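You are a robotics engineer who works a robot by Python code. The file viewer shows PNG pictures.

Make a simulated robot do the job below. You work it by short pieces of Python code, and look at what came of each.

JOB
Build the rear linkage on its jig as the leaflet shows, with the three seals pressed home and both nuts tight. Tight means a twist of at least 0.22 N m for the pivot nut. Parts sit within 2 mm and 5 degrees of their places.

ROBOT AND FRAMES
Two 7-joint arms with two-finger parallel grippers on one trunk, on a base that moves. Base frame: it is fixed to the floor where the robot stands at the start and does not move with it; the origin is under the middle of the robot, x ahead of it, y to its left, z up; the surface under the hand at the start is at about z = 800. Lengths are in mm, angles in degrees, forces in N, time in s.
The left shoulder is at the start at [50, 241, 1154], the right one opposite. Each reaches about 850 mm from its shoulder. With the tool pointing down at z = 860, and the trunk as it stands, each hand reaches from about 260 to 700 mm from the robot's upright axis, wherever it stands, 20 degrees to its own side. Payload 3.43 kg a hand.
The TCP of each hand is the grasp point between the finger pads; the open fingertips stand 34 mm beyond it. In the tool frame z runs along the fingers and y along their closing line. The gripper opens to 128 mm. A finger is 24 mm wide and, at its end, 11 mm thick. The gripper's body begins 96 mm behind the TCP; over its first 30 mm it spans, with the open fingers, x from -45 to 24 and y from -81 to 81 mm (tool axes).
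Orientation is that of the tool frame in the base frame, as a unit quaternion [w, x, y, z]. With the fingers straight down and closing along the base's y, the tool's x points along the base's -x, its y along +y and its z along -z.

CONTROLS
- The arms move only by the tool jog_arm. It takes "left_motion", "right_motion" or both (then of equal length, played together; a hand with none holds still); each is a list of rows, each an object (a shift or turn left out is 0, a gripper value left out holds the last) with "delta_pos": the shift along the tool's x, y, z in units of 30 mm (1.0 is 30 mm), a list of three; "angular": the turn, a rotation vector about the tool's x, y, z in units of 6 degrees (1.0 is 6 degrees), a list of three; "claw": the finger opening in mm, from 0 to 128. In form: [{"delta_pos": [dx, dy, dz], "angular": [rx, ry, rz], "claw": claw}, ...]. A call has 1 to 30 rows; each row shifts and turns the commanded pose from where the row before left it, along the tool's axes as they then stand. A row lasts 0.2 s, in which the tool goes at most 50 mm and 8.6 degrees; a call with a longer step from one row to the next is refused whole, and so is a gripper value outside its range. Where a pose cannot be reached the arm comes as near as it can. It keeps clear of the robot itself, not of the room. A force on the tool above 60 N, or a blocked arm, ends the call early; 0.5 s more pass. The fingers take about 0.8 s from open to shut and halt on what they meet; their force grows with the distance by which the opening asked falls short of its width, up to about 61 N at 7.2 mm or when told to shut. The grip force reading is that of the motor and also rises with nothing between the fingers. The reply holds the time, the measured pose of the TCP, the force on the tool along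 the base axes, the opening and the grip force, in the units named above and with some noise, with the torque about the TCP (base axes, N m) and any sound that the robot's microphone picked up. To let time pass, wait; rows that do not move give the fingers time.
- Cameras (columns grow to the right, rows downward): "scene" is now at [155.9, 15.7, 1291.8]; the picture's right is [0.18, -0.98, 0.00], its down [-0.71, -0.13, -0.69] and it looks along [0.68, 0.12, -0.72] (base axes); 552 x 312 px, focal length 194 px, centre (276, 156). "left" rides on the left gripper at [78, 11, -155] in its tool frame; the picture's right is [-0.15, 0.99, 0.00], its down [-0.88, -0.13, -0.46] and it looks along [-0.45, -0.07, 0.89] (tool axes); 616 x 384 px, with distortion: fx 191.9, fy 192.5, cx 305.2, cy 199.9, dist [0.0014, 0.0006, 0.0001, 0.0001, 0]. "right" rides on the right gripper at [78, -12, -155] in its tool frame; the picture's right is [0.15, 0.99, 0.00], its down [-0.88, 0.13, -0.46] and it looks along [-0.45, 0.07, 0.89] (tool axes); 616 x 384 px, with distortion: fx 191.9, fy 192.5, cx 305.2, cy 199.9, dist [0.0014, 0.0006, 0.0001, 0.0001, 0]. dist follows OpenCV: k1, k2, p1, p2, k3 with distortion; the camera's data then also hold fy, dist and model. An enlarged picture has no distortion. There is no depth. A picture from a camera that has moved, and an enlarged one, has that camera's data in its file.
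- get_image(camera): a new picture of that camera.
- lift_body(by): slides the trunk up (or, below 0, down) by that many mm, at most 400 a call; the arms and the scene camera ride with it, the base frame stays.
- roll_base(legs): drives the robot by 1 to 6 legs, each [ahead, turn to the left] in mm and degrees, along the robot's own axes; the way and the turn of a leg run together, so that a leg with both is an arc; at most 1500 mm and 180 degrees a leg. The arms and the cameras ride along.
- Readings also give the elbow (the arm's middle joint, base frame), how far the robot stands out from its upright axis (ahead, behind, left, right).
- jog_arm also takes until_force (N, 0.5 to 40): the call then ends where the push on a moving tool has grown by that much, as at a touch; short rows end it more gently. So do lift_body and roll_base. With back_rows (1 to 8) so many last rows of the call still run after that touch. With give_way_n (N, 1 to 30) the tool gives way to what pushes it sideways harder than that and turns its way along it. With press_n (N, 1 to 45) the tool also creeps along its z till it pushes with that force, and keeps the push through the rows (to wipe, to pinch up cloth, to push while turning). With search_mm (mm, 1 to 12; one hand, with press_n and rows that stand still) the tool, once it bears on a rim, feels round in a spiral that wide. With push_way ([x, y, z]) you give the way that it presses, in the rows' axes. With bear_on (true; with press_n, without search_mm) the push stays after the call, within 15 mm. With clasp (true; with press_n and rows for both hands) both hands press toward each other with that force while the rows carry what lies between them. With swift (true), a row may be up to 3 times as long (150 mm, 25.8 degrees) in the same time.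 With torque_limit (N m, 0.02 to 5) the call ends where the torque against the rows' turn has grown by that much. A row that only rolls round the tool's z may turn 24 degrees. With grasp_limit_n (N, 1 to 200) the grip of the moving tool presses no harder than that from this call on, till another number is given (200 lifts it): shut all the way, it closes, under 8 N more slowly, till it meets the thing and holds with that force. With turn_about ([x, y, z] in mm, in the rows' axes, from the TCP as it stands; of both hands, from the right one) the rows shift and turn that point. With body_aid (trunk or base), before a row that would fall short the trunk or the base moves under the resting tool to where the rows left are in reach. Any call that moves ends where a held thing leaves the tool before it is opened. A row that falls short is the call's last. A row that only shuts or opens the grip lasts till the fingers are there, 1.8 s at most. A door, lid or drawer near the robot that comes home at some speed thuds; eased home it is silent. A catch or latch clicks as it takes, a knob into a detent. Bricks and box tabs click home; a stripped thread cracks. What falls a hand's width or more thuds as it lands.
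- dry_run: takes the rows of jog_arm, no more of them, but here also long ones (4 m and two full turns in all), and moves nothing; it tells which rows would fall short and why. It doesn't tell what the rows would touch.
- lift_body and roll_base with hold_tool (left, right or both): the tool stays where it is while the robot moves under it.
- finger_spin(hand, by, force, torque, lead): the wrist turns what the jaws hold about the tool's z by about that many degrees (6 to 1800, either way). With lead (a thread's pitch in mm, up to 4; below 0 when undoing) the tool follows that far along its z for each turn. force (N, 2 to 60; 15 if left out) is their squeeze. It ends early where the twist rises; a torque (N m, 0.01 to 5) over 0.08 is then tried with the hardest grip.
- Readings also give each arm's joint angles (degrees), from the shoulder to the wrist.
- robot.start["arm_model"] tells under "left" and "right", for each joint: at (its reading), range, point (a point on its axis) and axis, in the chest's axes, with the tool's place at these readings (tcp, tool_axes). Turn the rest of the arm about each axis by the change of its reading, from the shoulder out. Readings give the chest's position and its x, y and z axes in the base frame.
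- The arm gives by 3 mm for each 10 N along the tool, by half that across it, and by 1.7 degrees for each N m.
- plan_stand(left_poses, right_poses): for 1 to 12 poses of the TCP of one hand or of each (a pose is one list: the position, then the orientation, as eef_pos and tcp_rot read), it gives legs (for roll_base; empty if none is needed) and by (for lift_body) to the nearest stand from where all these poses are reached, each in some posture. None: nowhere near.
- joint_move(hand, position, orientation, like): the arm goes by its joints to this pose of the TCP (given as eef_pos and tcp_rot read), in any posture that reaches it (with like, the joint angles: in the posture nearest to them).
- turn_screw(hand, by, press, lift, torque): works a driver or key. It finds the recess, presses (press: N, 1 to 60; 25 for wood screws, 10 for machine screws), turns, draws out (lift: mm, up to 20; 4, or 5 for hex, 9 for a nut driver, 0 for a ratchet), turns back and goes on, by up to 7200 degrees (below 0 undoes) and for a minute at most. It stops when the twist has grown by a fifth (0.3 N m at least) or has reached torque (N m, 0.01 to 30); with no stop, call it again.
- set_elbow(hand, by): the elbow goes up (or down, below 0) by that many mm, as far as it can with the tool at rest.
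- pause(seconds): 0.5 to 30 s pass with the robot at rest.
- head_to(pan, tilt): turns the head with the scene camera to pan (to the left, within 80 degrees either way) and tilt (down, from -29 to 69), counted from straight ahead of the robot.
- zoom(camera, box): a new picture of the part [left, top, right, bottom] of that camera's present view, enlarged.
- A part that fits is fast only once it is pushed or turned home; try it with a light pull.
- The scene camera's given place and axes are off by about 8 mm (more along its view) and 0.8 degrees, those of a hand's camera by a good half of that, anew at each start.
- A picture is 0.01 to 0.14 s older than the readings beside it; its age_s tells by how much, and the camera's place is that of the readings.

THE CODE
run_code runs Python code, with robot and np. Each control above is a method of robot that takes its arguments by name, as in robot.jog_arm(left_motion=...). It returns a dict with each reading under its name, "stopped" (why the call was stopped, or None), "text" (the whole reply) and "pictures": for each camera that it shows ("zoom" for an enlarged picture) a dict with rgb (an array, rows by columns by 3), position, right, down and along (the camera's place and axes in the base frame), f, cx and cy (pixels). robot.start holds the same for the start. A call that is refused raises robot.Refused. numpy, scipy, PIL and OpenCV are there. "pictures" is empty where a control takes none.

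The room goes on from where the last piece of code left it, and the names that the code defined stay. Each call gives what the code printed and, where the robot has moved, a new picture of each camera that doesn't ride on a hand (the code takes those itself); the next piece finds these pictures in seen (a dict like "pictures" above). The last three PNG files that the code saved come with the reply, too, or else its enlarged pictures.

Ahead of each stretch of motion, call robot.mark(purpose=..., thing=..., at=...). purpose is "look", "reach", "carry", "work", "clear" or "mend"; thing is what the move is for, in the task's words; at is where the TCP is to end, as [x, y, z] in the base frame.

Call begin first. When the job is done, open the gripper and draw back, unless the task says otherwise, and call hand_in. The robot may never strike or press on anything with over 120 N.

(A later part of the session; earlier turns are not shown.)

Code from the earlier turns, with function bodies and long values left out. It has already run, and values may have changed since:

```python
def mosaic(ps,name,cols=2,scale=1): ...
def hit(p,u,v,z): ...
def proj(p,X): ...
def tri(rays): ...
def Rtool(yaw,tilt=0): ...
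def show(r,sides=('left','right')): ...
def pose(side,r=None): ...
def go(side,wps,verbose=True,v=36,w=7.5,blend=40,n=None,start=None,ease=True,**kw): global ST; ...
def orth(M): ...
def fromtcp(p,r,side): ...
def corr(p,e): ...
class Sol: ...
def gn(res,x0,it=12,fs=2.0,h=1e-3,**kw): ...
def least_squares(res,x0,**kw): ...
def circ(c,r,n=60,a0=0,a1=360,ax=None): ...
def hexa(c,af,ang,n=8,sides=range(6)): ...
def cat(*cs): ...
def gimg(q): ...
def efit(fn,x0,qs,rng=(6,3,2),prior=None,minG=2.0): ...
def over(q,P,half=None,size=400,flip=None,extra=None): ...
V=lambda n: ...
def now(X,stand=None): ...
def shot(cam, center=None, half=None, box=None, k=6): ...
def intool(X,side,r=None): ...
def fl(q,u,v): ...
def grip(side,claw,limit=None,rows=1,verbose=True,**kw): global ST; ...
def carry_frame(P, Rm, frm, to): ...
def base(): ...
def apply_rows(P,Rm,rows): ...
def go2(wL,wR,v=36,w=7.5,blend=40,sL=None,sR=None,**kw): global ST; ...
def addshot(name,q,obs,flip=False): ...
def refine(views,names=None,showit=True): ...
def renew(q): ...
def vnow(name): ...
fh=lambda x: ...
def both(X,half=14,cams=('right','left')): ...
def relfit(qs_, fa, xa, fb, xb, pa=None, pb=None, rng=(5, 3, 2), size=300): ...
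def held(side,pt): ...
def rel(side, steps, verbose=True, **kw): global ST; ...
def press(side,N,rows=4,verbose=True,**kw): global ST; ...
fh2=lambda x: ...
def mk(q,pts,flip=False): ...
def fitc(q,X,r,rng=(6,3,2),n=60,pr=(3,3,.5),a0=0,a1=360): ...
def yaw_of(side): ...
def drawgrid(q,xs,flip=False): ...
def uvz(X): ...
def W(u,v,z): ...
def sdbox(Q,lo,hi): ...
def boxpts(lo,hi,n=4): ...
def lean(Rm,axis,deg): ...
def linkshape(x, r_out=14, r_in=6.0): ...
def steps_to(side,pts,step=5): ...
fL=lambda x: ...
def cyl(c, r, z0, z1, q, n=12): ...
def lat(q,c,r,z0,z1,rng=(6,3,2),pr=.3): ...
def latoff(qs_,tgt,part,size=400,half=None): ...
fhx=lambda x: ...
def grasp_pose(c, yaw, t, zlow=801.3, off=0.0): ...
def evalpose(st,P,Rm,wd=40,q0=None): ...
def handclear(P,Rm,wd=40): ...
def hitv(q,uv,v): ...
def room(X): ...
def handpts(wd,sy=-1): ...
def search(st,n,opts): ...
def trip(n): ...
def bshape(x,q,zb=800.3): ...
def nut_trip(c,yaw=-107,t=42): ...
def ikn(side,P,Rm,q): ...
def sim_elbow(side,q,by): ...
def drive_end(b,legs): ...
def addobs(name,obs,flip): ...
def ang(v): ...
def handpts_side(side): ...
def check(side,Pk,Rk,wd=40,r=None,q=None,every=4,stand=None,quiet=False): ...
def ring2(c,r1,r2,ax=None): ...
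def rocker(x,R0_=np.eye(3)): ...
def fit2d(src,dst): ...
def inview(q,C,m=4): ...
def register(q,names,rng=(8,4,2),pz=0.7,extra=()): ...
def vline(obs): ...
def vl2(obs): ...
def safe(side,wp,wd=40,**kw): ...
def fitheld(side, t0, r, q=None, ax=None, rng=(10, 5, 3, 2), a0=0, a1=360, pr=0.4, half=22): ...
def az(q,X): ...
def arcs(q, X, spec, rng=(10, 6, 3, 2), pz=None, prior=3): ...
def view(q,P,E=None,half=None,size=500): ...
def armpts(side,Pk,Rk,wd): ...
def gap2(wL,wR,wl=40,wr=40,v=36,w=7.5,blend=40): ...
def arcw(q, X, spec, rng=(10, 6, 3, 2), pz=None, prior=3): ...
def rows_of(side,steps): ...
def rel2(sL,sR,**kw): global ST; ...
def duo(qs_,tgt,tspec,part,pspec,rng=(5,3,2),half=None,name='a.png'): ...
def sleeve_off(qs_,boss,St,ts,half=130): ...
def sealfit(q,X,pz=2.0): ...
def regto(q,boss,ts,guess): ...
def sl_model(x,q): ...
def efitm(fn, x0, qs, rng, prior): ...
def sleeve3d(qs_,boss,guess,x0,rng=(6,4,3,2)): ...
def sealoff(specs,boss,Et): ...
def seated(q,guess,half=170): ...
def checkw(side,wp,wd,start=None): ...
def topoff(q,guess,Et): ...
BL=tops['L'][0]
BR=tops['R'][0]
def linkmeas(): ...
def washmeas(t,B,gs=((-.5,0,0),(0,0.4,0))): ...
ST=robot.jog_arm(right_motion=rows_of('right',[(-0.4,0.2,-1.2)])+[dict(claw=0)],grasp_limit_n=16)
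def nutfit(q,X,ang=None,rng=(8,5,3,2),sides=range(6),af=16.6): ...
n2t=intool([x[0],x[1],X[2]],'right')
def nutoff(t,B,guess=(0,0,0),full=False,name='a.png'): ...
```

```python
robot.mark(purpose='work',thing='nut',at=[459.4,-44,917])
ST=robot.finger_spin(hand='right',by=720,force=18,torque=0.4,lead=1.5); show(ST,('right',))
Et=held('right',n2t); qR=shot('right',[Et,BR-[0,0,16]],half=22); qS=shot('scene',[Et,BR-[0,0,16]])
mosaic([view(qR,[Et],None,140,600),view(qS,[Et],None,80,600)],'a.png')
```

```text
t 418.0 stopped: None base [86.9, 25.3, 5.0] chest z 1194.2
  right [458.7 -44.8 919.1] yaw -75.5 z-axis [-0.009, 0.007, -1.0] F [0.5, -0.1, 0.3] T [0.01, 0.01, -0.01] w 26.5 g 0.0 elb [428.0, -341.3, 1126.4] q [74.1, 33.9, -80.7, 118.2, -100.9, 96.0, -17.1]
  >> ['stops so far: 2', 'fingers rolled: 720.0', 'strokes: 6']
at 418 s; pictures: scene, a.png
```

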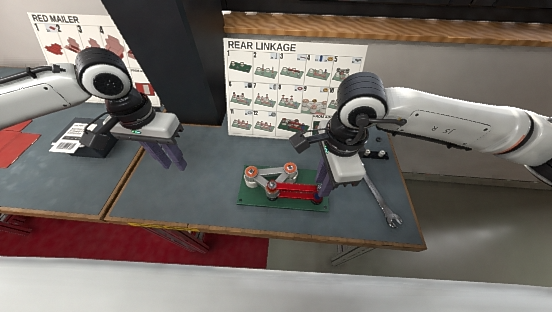

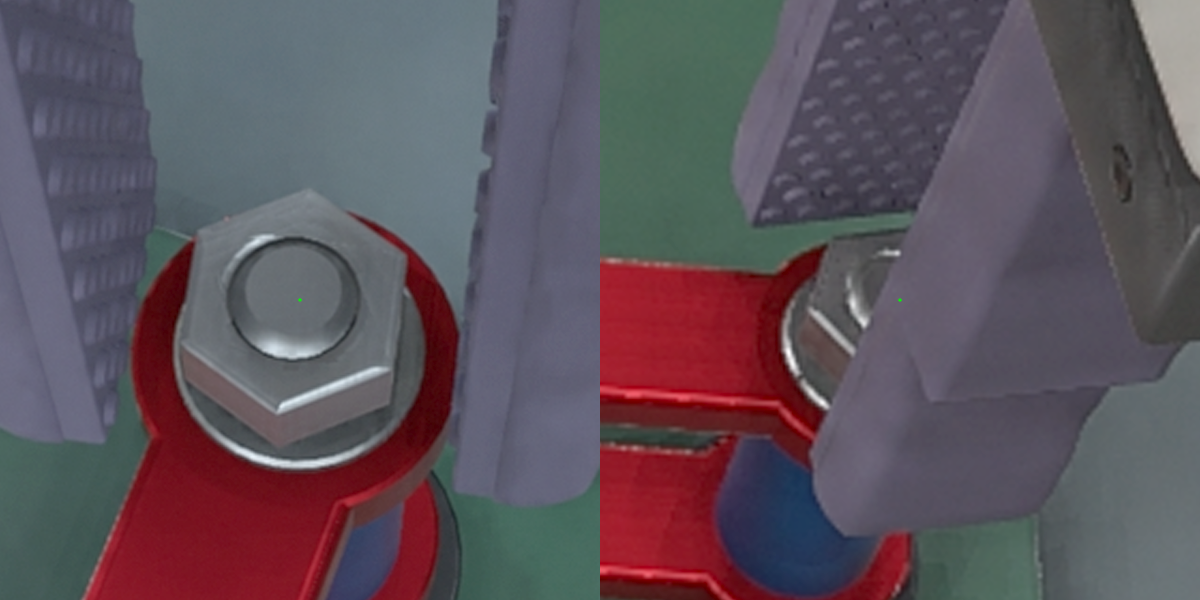

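```python
def nutheight(q,g,z0=891,show_=True):
    yaw=np.degrees(np.arctan2(-pose('right')[1][1,0],-pose('right')[1][0,0])); a=az(q,g)
    fn=lambda x:cat(hexa([x[0],x[1],x[2]],17,x[3]),circ([x[0],x[1],x[2]],5.27,30,a-100,a+100),circ([x[0],x[1],892.5],3.85,40),circ([x[0]+x[4],x[1]+x[5],879.7],10.4,30,a-70,a+70))
    x=efit(fn,[g[0],g[1],z0,yaw%60,0,0],[q],rng=(6,4,3,2),prior=[3,3,3,5,.25,.25]); print(x,efit.info,'gap to washer %.2f'%(x[2]-8.3-879.7),'tool',intool(x[:3],'right'))
    mosaic([view(q,fn(x)[0],None,110,800)],'a.png',1); return x
uv=proj(qR,[Et])[0]; g=hit(qR,uv[0]+6*280/600,uv[1]+5*280/600,891.5); x=nutheight(qR,g)
```

```text
[459.   -44.96 890.97  45.37  -0.43  -0.04] n 144 med 0.29 gap to washer 2.97 tool [-0.49  0.45 28.13]
at 418 s; pictures: a.png
```

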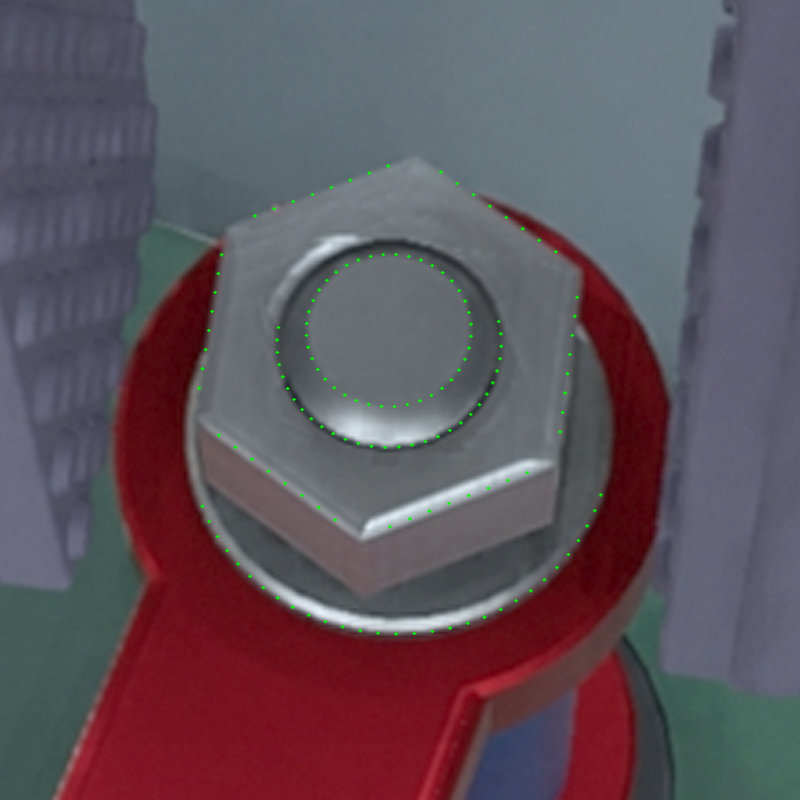

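```python
robot.mark(purpose='work',thing='nut',at=[459.2,-44.5,916])
ST=robot.finger_spin(hand='right',by=1440,force=18,torque=0.4,lead=1.5); show(ST,('right',))
Et=held('right',n2t); qR=shot('right',[Et,BR-[0,0,16]],half=22); qS=shot('scene',[Et,BR-[0,0,16]])
mosaic([view(qR,[Et],None,140,600),view(qS,[Et],None,80,600)],'a.png')
```

```text
t 487.2 stopped: the twist at the wrist rose to the torque asked for base [86.9, 25.3, 5.0] chest z 1194.6
  right [457.7 -43.9 917. ] yaw -159.6 z-axis [-0.009, 0.004, -1.0] F [0.0, 0.1, -0.9] T [-0.01, 0.0, -0.03] w 27.4 g 0.0 elb [418.5, -336.9, 1098.0] q [67.8, 32.8, -74.3, 118.3, -104.4, 101.2, 66.0]
  >> ['stops so far: 2', 'fingers rolled: 978.0', 'strokes: 8', 'stopped: the twist at the wrist rose to the torque asked for']
at 487 s; pictures: scene, a.png
```

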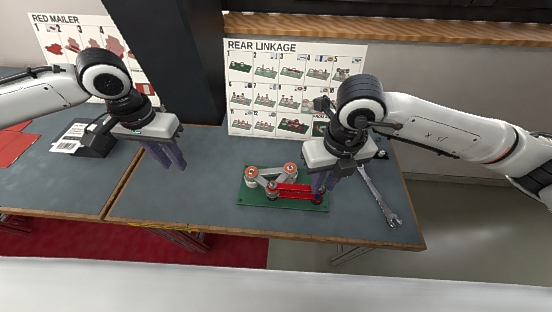

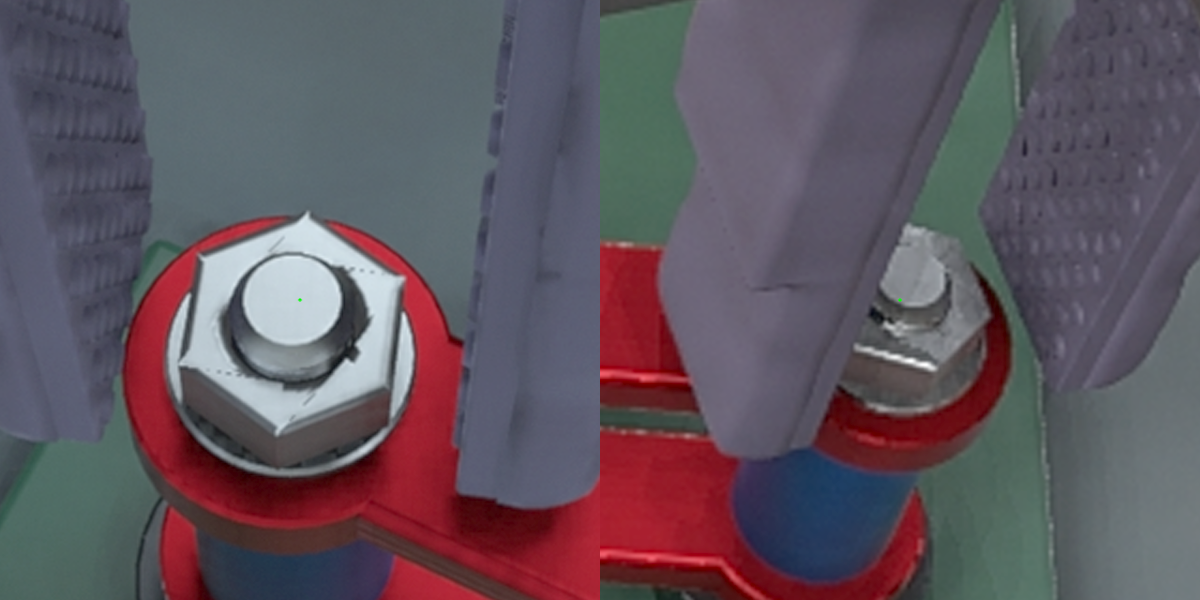

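```python
uv=proj(qR,[Et])[0]; g=hit(qR,uv[0]+8*280/600,uv[1]-22*280/600,888.2); x=nutheight(qR,g,888.2)
N1=np.array([720.0,-262.0,808.6]); qN=shot('scene',[N1],half=14)
x1,P=nutfit(qN,N1,rng=(6,4,3,2)); mosaic([view(qN,P,None,35,500)],'b.png',1)
```

```text
[458.72 -43.58 887.14  21.47  -0.22  -0.42] n 140 med 0.32 gap to washer -0.86 tool [ 1.27  0.28 29.85]
scene [ 717.98 -261.93   -8.32   17.51    5.03] n 88 med 0.21
at 487 s; pictures: a.png, b.png
```

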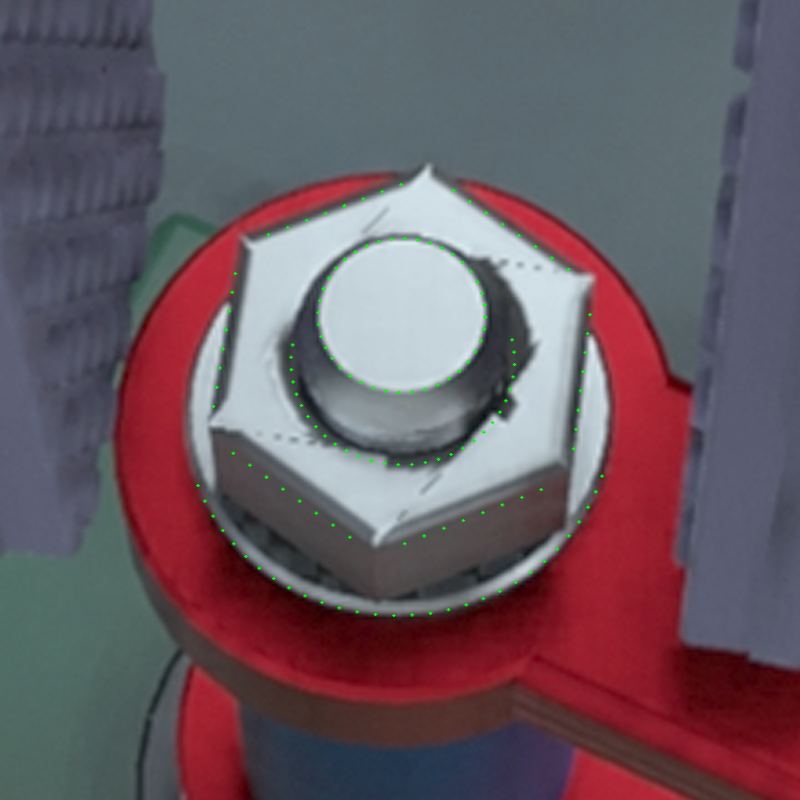

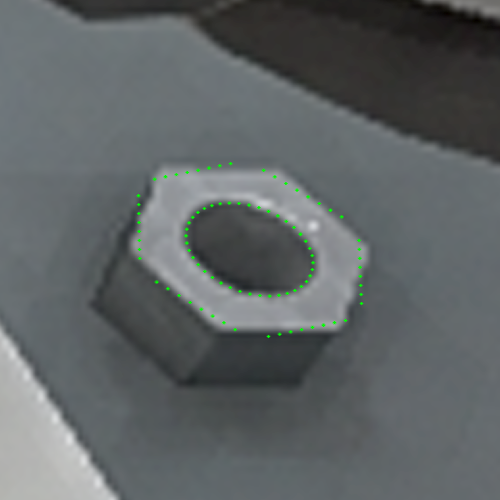

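```python
uv=proj(qN,P); c=(uv.min(0)+uv.max(0))/2; s=500/70
C=np.array([hit(qN,c[0]+(u-250)/s,c[1]+(v-250)/s,808.6) for u,v in [(160,168),(275,170),(368,247),(341,328),(222,327),(131,246)]])
m=C.mean(0); a=np.degrees(np.arctan2(*(C-m)[:,[1,0]].T)); print(m,a%60,np.linalg.norm(C-m,axis=1))
ang=np.degrees(np.angle(np.exp(6j*np.radians(a)).mean()))/6; print(ang)
N1=np.array([719.3,-262,808.6])
for yaw in (180+ang%60-60,180+ang%60,240+ang%60):
    RN=Rtool(yaw,0); print(yaw)
    wp=[([460,-45,948],None,None,22),([690,-240,905],RN,31),([719.3,-262,878],RN,None),([719.3,-262,843],RN,None,14)]
    rows,Pk,Rk=checkw('right',wp,31)
```

```text
[ 718.2  -261.96  808.6 ] [36.72 38.32 37.96 37.01 37.95 36.96] [9.87 9.67 9.85 9.94 9.87 9.77]
-22.512392334847718
157.48760766515227
  near: {('fing', 'bench'): (13.0, 14)} q [  71.   31.  -70.   45. -109.   85.   39.]
  dry: every row is in reach 15
217.48760766515227
  near: {('fing', 'bench'): (13.0, 14), ('cam', 'leaf'): (29.0, 14)} q [  72.   32.  -73.   45. -106.   84.  -20.]
  dry: every row is in reach 15
277.48760766515227
  near: {('fing', 'bench'): (13.0, 16)} q [  73.   32.  -76.   46. -103.   83.  -80.]
  dry: every row is in reach 17
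at 487 s; pictures: scene
```

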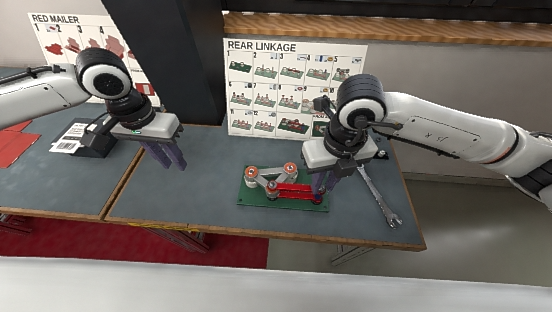

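```python
RN=Rtool(217.5,0)
wp=[([460,-45,948],None,None,22),([690,-242,905],RN,32),([719.3,-262,878],RN,None),([719.3,-262,844],RN,None,14)]
robot.mark(purpose='reach',thing='nut',at=[719.3,-262,836])
go('right',wp)
q3=shot('right',[N1],half=28); x,P=nutfit(q3,N1,37.5,rng=(18,12,8,5,3,2)); print(intool([x[0],x[1],808.6],'right'))
qS=shot('scene',[N1],half=14); Pp,Rm=pose('right'); tips=np.array([Pp+Rm@np.array([a,b,34]) for a in (-11.6,11.6) for b in (-16.5,16.5)])
mosaic([view(q3,P,None,170,600),view(qS,hexa(N1,17,37.5)[0],tips,60,600)],'a.png',2)
```

```text
t 490.6 stopped: None base [86.9, 25.3, 5.0] chest z 1194.5
  right [ 720.2 -263.   844.6] yaw -142.6 z-axis [0.003, -0.001, -1.0] F [0.8, 0.1, 0.6] T [0.02, -0.02, 0.01] w 31.9 g 0.0 elb [432.0, -336.1, 1122.5] q [73.4, 32.4, -77.6, 46.5, -102.6, 82.6, -19.2]
  >> ["right joints allow a turn about the tool's z of: [190.0, -150.0]", 'stops so far: 2']
   err [ 0.9 -1.   0.6] [-0.07 -0.15 -0.05]
right [ 721.11 -263.38   37.     16.59    5.29] n 86 med 0.47
[ 0.44  0.76 36.  ]
at 491 s; pictures: scene, a.png
```

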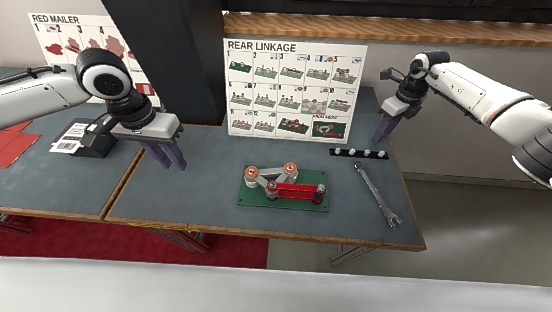

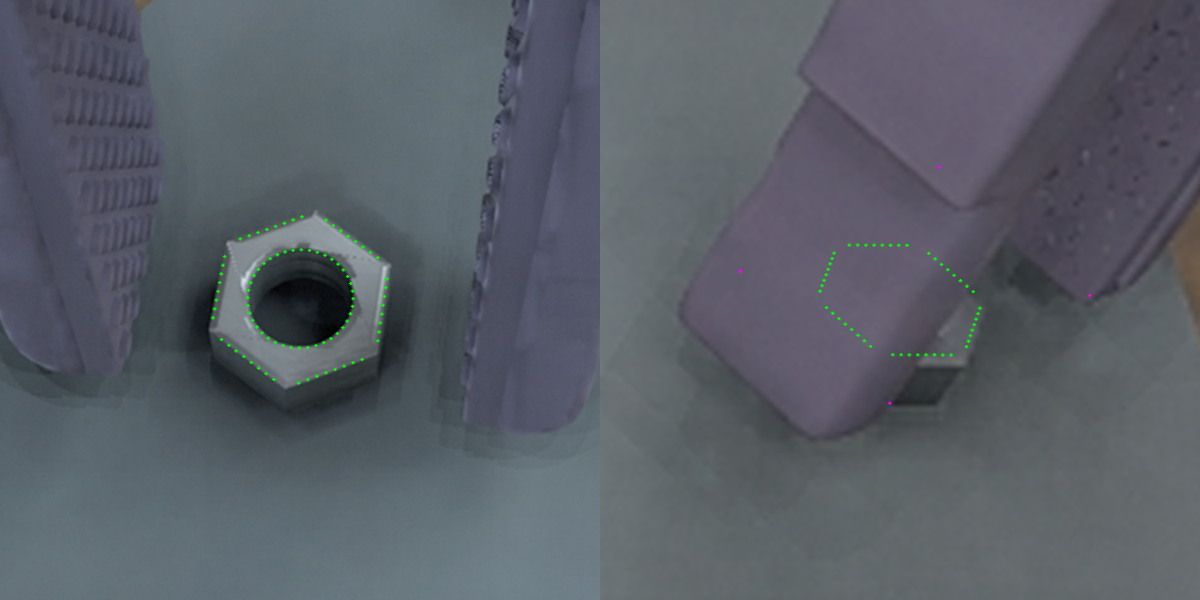

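```python
rel('right',[(0.5,-0.3,-4.5),(0,0,-4.3)],until_force=4)
q3=shot('right',[N1],half=28); x,P=nutfit(q3,[x[0],x[1],808.6],37.2,rng=(14,8,5,3,2)); print(intool([x[0],x[1],808.6],'right'))
qS=shot('scene',[N1],half=14); Pp,Rm=pose('right'); tips=np.array([Pp+Rm@np.array([a,b,34]) for a in (-11.6,11.6) for b in (-16.5,16.5)])
mosaic([view(q3,P,None,170,600),view(qS,hexa([x[0],x[1],808.6],17,37.5)[0],tips,60,600)],'a.png',2)
```

```text
t 491.4 stopped: None base [86.9, 25.3, 5.0] chest z 1194.5
  right [ 720.3 -261.   833.7] yaw -142.6 z-axis [0.003, -0.001, -1.0] F [-0.3, -0.3, -0.4] T [0.02, 0.04, 0.02] w 31.9 g 0.1 elb [432.8, -330.9, 1116.4] q [72.7, 31.3, -77.7, 44.5, -102.6, 81.6, -20.1]
  >> ["right joints allow a turn about the tool's z of: [190.0, -150.0]", 'stops so far: 2']
   moved [  0.1   2.  -10.9]
right [ 720.96 -261.27   36.15   16.33    5.23] n 86 med 0.54
[ 0.32  0.56 25.1 ]
at 491 s; pictures: scene, a.png
```

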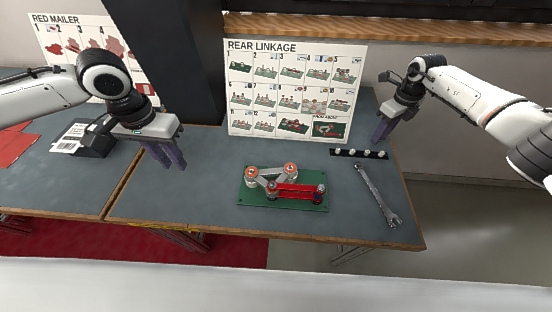

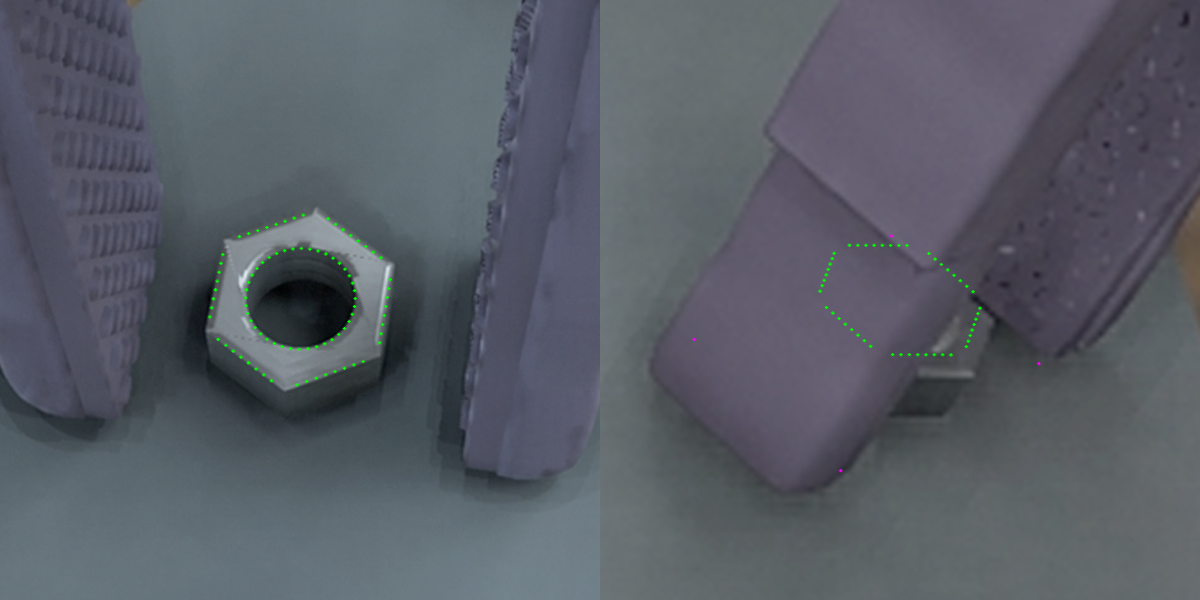

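```python
ST=robot.jog_arm(right_motion=rows_of('right',[(-0.3,-0.7,0)])+[dict(claw=0)],grasp_limit_n=25); show(ST,('right',))
q3=shot('right',[N1],half=28); X=held('right',[-0.4,0,27.6]); x,P=nutfit(q3,X,37.4,rng=(8,6,4,2),sides=[0,2,3,5]); n1t=intool([x[0],x[1],X[2]],'right'); print(n1t); im0=view(q3,P,None,150,500)
RN2=Rtool(280,0); tR=np.array([453.2,80.5,892.5+5.5+8.3])-RN2@n1t; P0=pose('right')[0]
wp=[(P0+[-3,0,45],None,None,22),([640,-190,925],None,None),([505,20,955],RN2,None),(tR+[3,-4,18],RN2,None),(tR,RN2,None,14)]
rows,Pk,Rk=checkw('right',wp,17); print(np.round(Pk))
mosaic([im0],'a.png',1)
```

```text
t 492.8 stopped: None base [86.9, 25.3, 5.0] chest z 1194.5
  right [ 720.2 -261.6  836.4] yaw -142.6 z-axis [0.003, -0.001, -1.0] F [0.1, -0.6, -0.5] T [-0.02, 0.0, -0.03] w 16.7 g 21.3 elb [431.9, -333.4, 1118.8] q [72.7, 31.7, -77.7, 45.0, -102.6, 81.6, -20.0]
  >> ["right joints allow a turn about the tool's z of: [190.0, -150.0]", 'stops so far: 2']
right [ 720.33 -261.6    33.73   16.36    5.29] n 70 med 0.52
[ 0.07  0.   27.6 ]
  near: {('fing', 'bench'): (16.8, 0), ('cam', 'leaf'): (28.9, 0)} q [  78.   10.  -83.  102. -100.   97.   -5.]
  dry: every row is in reach 19
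[[ 720. -262.  847.]
 [ 718. -261.  868.]
 [ 705. -251.  888.]
 [ 682. -229.  901.]
 [ 659. -208.  914.]
 [ 638. -184.  924.]
 [ 622. -161.  929.]
 [ 606. -138.  932.]
 [ 591. -114.  936.]
 [ 576.  -90.  939.]
 [ 560.  -66.  943.]
 [ 545.  -42.  946.]
 [ 529.  -18.  950.]
 [ 514.    6.  953.]
 [ 495.   31.  954.]
 [ 473.   57.  953.]
 [ 456.   77.  947.]
 [ 454.   79.  938.]
 [ 453.   80.  934.]]
at 493 s; pictures: scene, a.png
```

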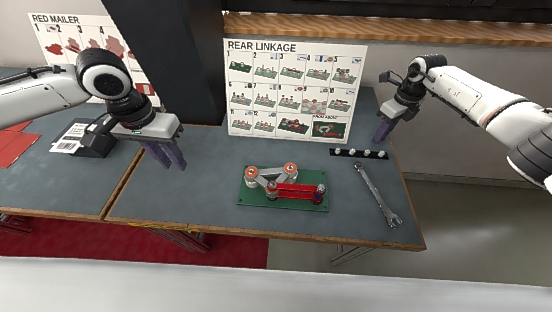

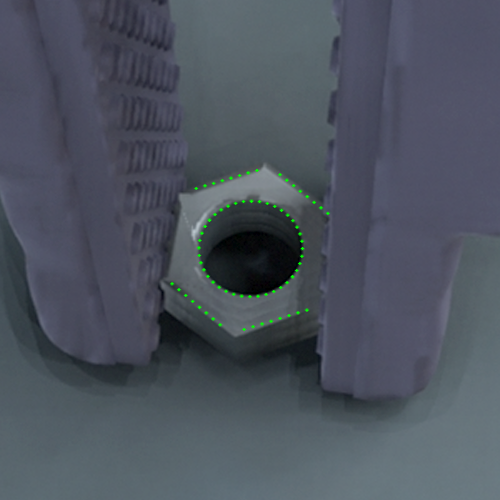

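```python
robot.mark(purpose='carry',thing='nut',at=tR.round(1).tolist())
go('right',wp)
BLt=np.array([453.2,80.6,892.5])
o=nutoff(n1t,BLt,(0,0,0))
Et=held('right',n1t); qL=shot('left',[Et,BL-[0,0,16]])
mosaic([view(qL,cat(hexa(Et,17,40),hexa(Et-[0,0,8.3],17,40))[0],cat(circ(BLt,3.85),circ(BLt-[0,0,12.8],10.4))[0],200,700)],'b.png',1)
```

```text
t 497.1 stopped: None base [86.9, 25.3, 5.0] chest z 1194.5
  right [452.7  75.8 933.7] yaw -79.7 z-axis [-0.003, 0.005, -1.0] F [0.0, 0.4, -0.4] T [0.0, -0.02, 0.01] w 16.6 g 21.7 elb [462.2, -221.5, 1134.2] q [77.9, 10.9, -82.6, 102.6, -100.4, 97.1, -5.2]
  >> ["right joints allow a turn about the tool's z of: [180.0, -160.0]", 'stops so far: 2']
   err [-0.51 -4.63 -0.2 ] [0.31 0.19 0.3 ]
right [452.65  75.92  39.7   17.12   5.3 ] n 70 med 0.32
right az 112 [452.72  79.71 892.5 ] n 17 med 0.39
right az 112 [452.66  79.02 879.7 ] n 25 med 0.21
nut-tip [-0.07 -3.8  13.6 ] nut-washer [-0.01 -3.11 26.4 ] in tool [-0.04  0.04 27.6 ]
scene az -170 [452.4   80.74 879.7 ] n 20 med 0.55
at 497 s; pictures: scene, a.png, b.png
```

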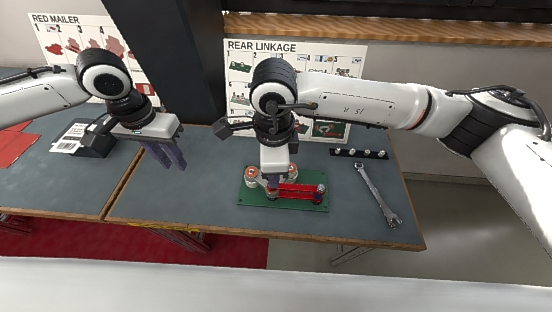

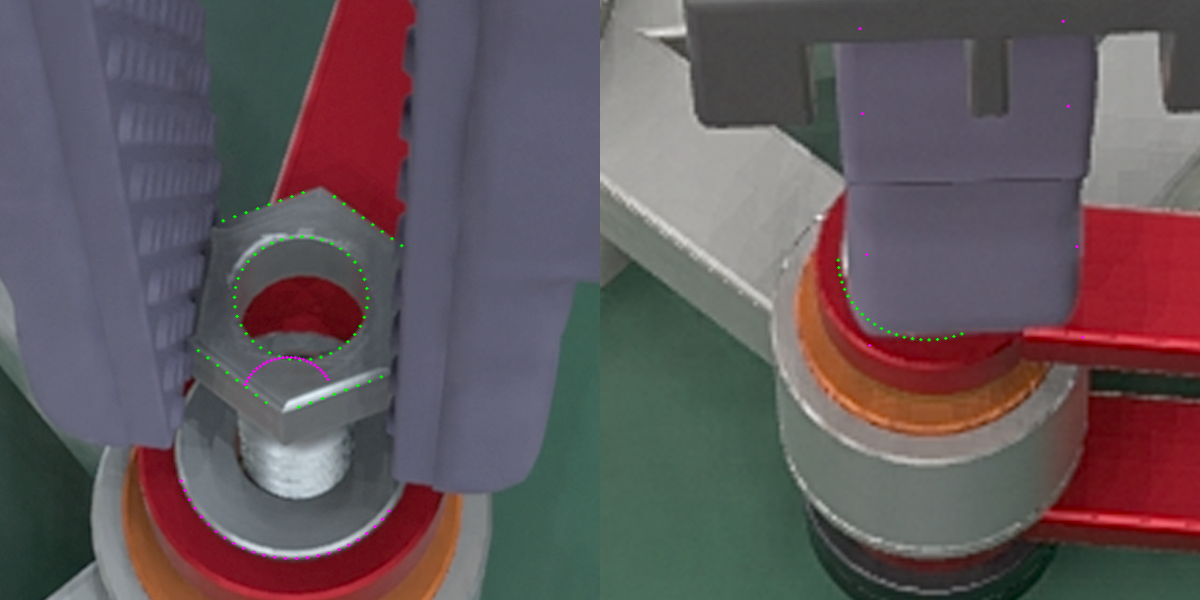

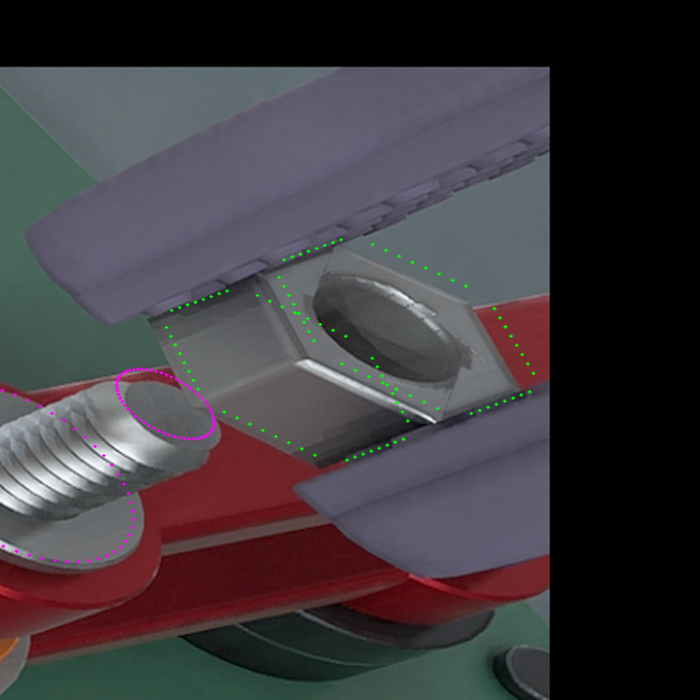

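```python
def nut2(t,gl_nut=(0,0,0),gl_tip=(0,0,0),gr_tip=(-.5,-1,0)):
    Et=held('right',t); qR=shot('right',[Et,BLt-[0,0,16]],half=22); qL=shot('left',[Et,BLt-[0,0,16]]); rays=[]; ims=[]
    a,Pa=arcs(qL,Et+gl_nut,[(0,5.27,-180,180)],rng=(10,6,3,2)); b,Pb=arcs(qL,BLt+gl_tip,[(0,3.85,-110,110),(-12.8,10.4,-60,60)],rng=(10,6,3,2)); d=a-qL['position']; rays.append((a-b,d/np.linalg.norm(d))); ims.append(view(qL,Pa,Pb,200,600))
    a,Pa=arcs(qR,Et,[(0,5.27,-180,180)],rng=(4,2)); b,Pb=arcs(qR,BLt+gr_tip,[(-12.8,10.4,-75,75),(-12.8,5.4,-60,60)],rng=(10,6,3,2)); d=a-qR['position']; rays.append((a-b,d/np.linalg.norm(d))); ims.append(view(qR,Pa,Pb,150,600))
    o=tri(rays); print('offset',o); mosaic(ims,'a.png'); return o[0]
o=nut2(n1t,(0,2,0),(-0.8,-0.3,0))
```

```text
left az 102 [452.22  78.16 906.1 ] n 69 med 0.46
left az 102 [452.11  80.65 892.5 ] n 66 med 0.74
right az 111 [452.63  75.94 906.1 ] n 71 med 0.29
right az 112 [452.7   78.91 892.5 ] n 48 med 0.42
offset (array([ 0.1 , -3.08, 13.28]), [0.1346209241750968, 0.13462092417509688])
at 497 s; pictures: a.png
```

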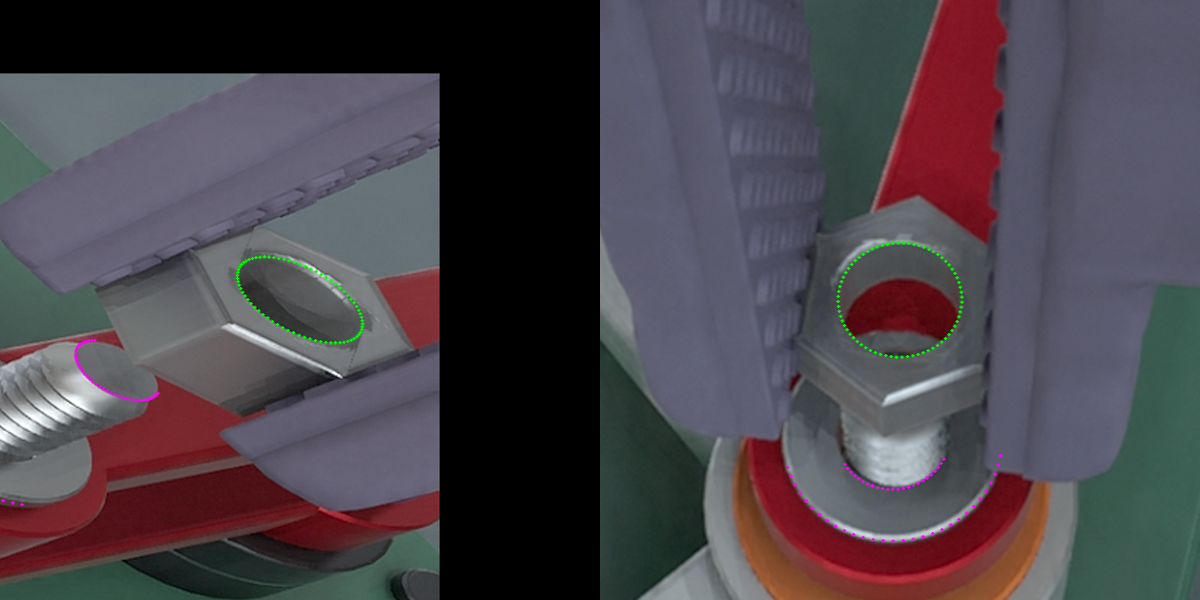

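```python
rel('right',[(-0.1,2.0,-1.5),(0,1.0,-2.0)],until_force=4)
o=nut2(n1t,(0,1,0),(-0.8,-0.3,0),(-.4,-1,0))
o2=nutoff(n1t,BLt,(-.4,-.7,0),name='b.png')
```

```text
t 497.8 stopped: None base [86.9, 25.3, 5.0] chest z 1194.5
  right [451.5  80.8 929.8] yaw -79.6 z-axis [-0.003, 0.005, -1.0] F [-0.5, 0.3, 0.0] T [-0.05, -0.03, 0.06] w 16.6 g 21.5 elb [460.6, -218.4, 1134.9] q [77.7, 10.2, -82.9, 102.1, -100.8, 96.9, -5.0]
  >> ["right joints allow a turn about the tool's z of: [180.0, -160.0]", 'stops so far: 2']
   moved [-1.2  5.  -3.9]
left az 102 [451.34  79.88 902.2 ] n 61 med 0.34
left az 102 [453.27  81.58 892.5 ] n 40 med 0.45
right az 111 [451.44  80.98 902.2 ] n 70 med 0.29
right az 111 [452.63  80.87 892.5 ] n 47 med 0.43
offset (array([-1.89,  0.55, 10.98]), [0.5091161194476769, 0.5091161194476779])
right [451.44  80.96  39.91  17.1    5.26] n 68 med 0.21
right az 111 [451.19  79.29 892.5 ] n 22 med 0.42
right az 111 [452.58  81.   879.7 ] n 25 med 0.04
nut-tip [0.25 1.67 9.7 ] nut-washer [-1.14 -0.04 22.5 ] in tool [ 0.    0.03 27.6 ]
scene az -170 [450.36  80.61 879.7 ] n 17 med 0.34
at 498 s; pictures: scene, a.png, b.png
```

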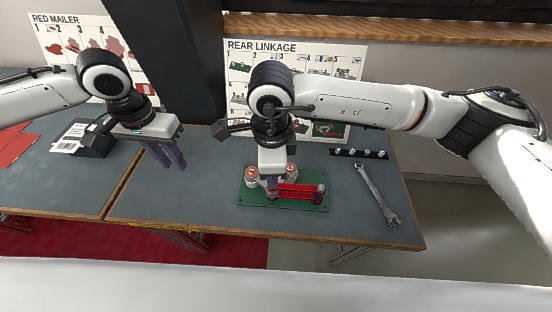

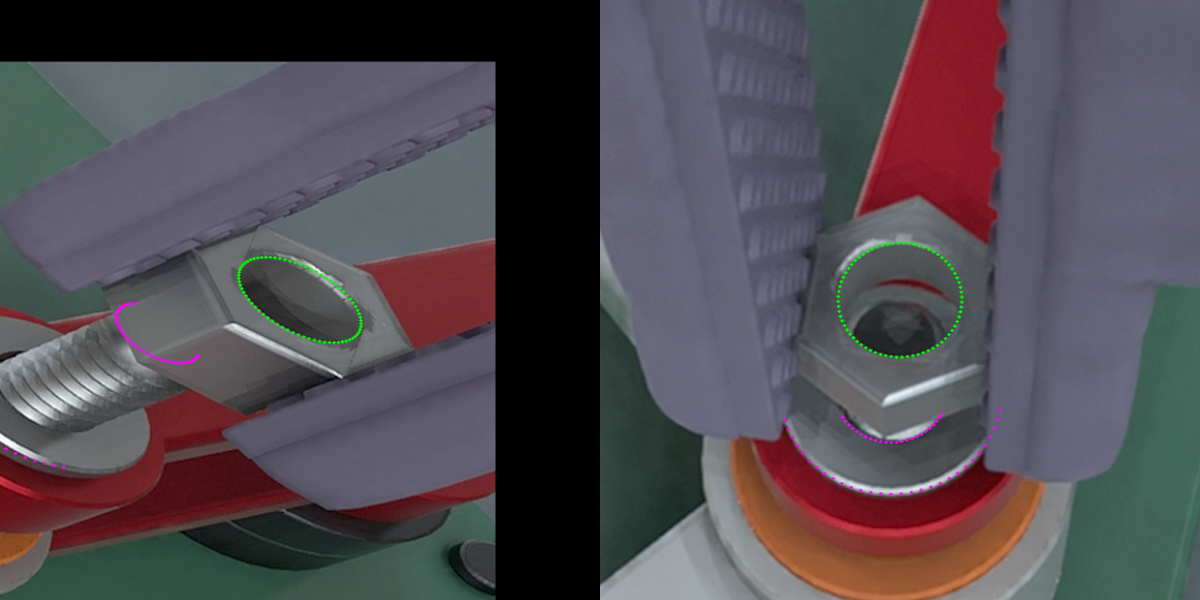

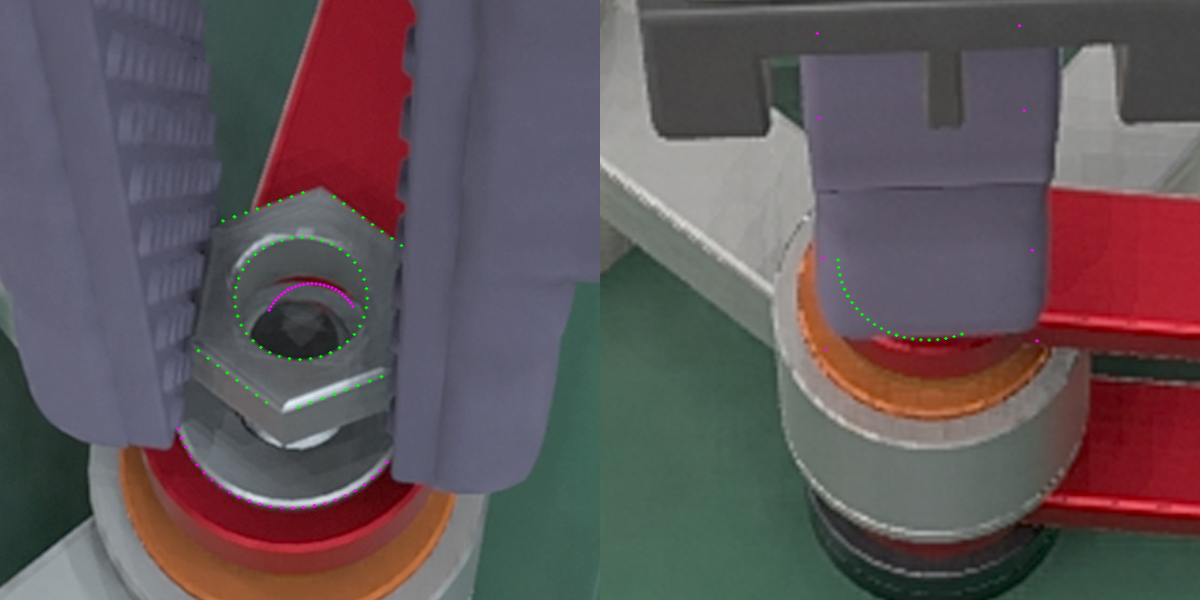

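```python
Et=held('right',n1t); qR=shot('right',[Et,BLt-[0,0,16]],half=22)
b,Pb=arcs(qR,np.array([451.7,80.9,892.5]),[(0,3.85,110,250)],rng=(3,2)); a,Pa=arcs(qR,Et,[(0,5.27,-180,180)],rng=(4,2)); o=a-b; print(o)
im0=view(qR,Pa,Pb,90,600)
if np.linalg.norm(o[:2])<0.8:
    rel('right',[(-o[0]*.7,-o[1]*.7,-0.8)]+[(0,0,-1.2)]*7+[(0,0,-0.8)],until_force=4)
    Et=held('right',n1t); qR=shot('right',[Et,BLt-[0,0,16]],half=22); qL=shot('left',[Et,BLt-[0,0,16]]); print(Et)
    mosaic([im0,view(qR,[Et],None,140,600),view(qL,[Et-[0,0,6]],None,200,600)],'a.png',3)
else: mosaic([im0],'a.png',1)
```

```text
right az 111 [451.76  80.88 892.5 ] n 28 med 0.29
right az 111 [451.44  80.98 902.2 ] n 70 med 0.28
[-0.32  0.09  9.7 ]
t 499.9 stopped: None base [86.9, 25.3, 5.0] chest z 1194.6
  right [453.1  79.8 920.6] yaw -79.6 z-axis [-0.003, 0.003, -1.0] F [-1.1, -0.4, 1.7] T [-0.06, -0.03, -0.02] w 16.6 g 21.7 elb [460.5, -218.2, 1125.6] q [76.9, 10.3, -83.8, 101.7, -101.8, 96.0, -5.4]
  >> ["right joints allow a turn about the tool's z of: [180.0, -160.0]", 'stops so far: 2']
   moved [ 1.6 -1.  -9.2]
[453.01  79.94 893.  ]
at 500 s; pictures: scene, a.png
```

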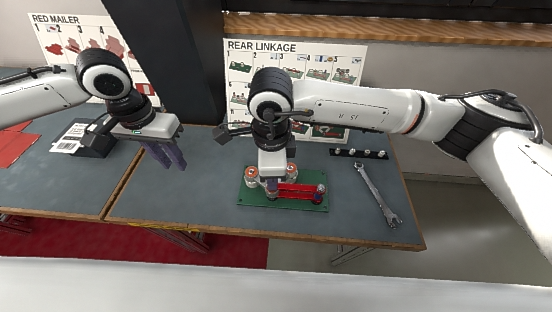

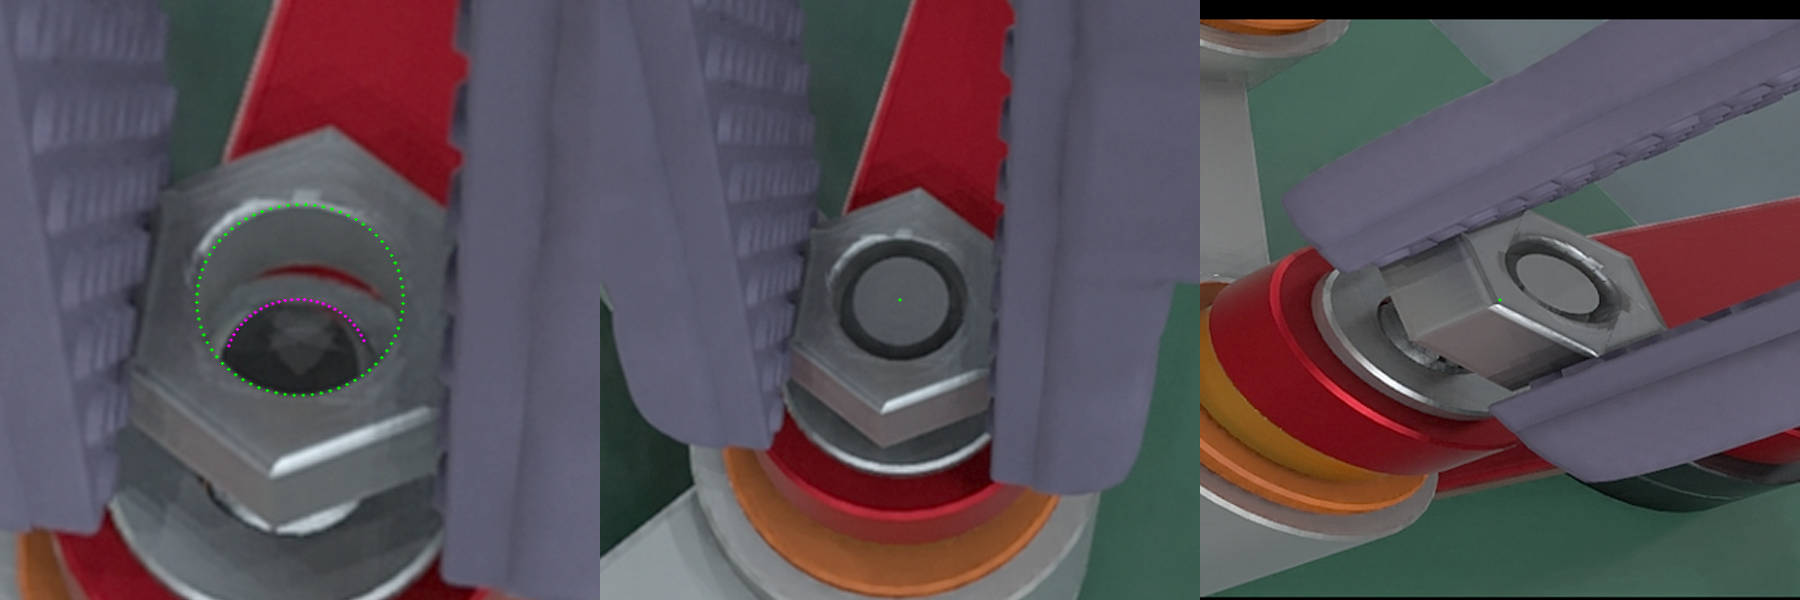

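```python
robot.mark(purpose='work',thing='pivot nut',at=[453.1,80.2,916])
ST=robot.finger_spin(hand='right',by=1800,force=18,torque=0.4,lead=1.5); show(ST,('right',))
Et=held('right',n1t); qR=shot('right',[Et,BLt-[0,0,16]],half=22); qS=shot('scene',[Et,BLt-[0,0,16]]); qL=shot('left',[Et,BLt-[0,0,16]])
mosaic([view(qR,[Et],None,140,600),view(qS,[Et],None,80,600),view(qL,[Et-[0,0,6]],None,200,600)],'a.png',3)
```

```text
t 558.3 stopped: None base [86.9, 25.3, 5.0] chest z 1194.5
  right [452.9  79.7 917.4] yaw 118.9 z-axis [-0.001, 0.005, -1.0] F [0.1, 0.1, 0.9] T [-0.03, 0.02, 0.01] w 26.8 g 0.0 elb [450.8, -218.6, 1105.0] q [72.6, 10.0, -80.1, 101.9, -105.6, 99.5, 154.9]
  >> ['stops so far: 2', 'fingers rolled: 1060.0', 'strokes: 7']
at 558 s; pictures: scene, a.png
```

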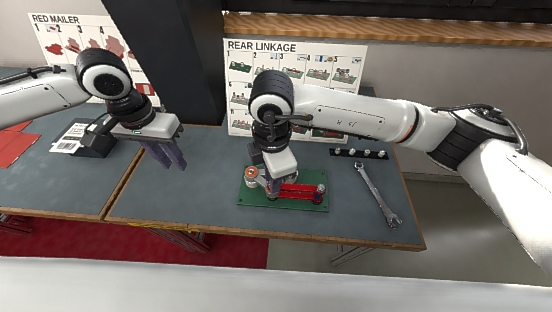

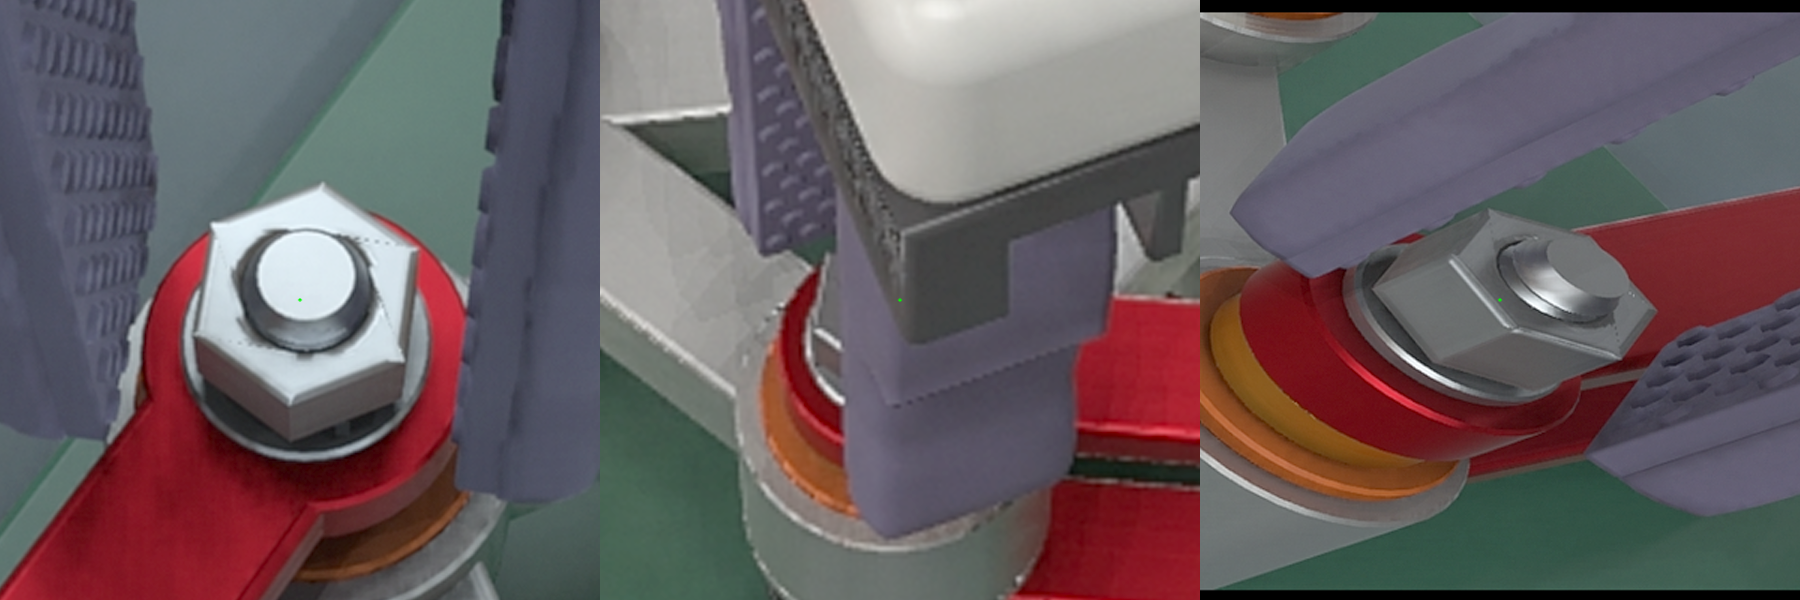

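```python
ST=robot.finger_spin(hand='right',by=1080,force=18,torque=0.4,lead=1.5); show(ST,('right',))
Et=held('right',n1t); qR=shot('right',[Et,BLt-[0,0,16]],half=22); qS=shot('scene',[Et,BLt-[0,0,16]]); qL=shot('left',[Et,BLt-[0,0,16]])
mosaic([view(qR,[Et],None,140,600),view(qS,[Et],None,80,600),view(qL,[Et-[0,0,6]],None,200,600)],'a.png',3)
```

```text
t 622.5 stopped: the twist at the wrist rose to the torque asked for base [86.9, 25.3, 5.0] chest z 1194.5
  right [453.5  78.6 913.7] yaw -109.7 z-axis [-0.002, 0.003, -1.0] F [-0.7, 0.4, -0.1] T [-0.02, -0.01, -0.02] w 27.7 g 0.1 elb [462.5, -220.5, 1148.2] q [81.0, 10.6, -89.0, 101.5, -98.7, 90.9, 25.3]
  >> ['stops so far: 2', 'fingers rolled: 762.0', 'strokes: 7', 'stopped: the twist at the wrist rose to the torque asked for']
at 623 s; pictures: scene, a.png
```

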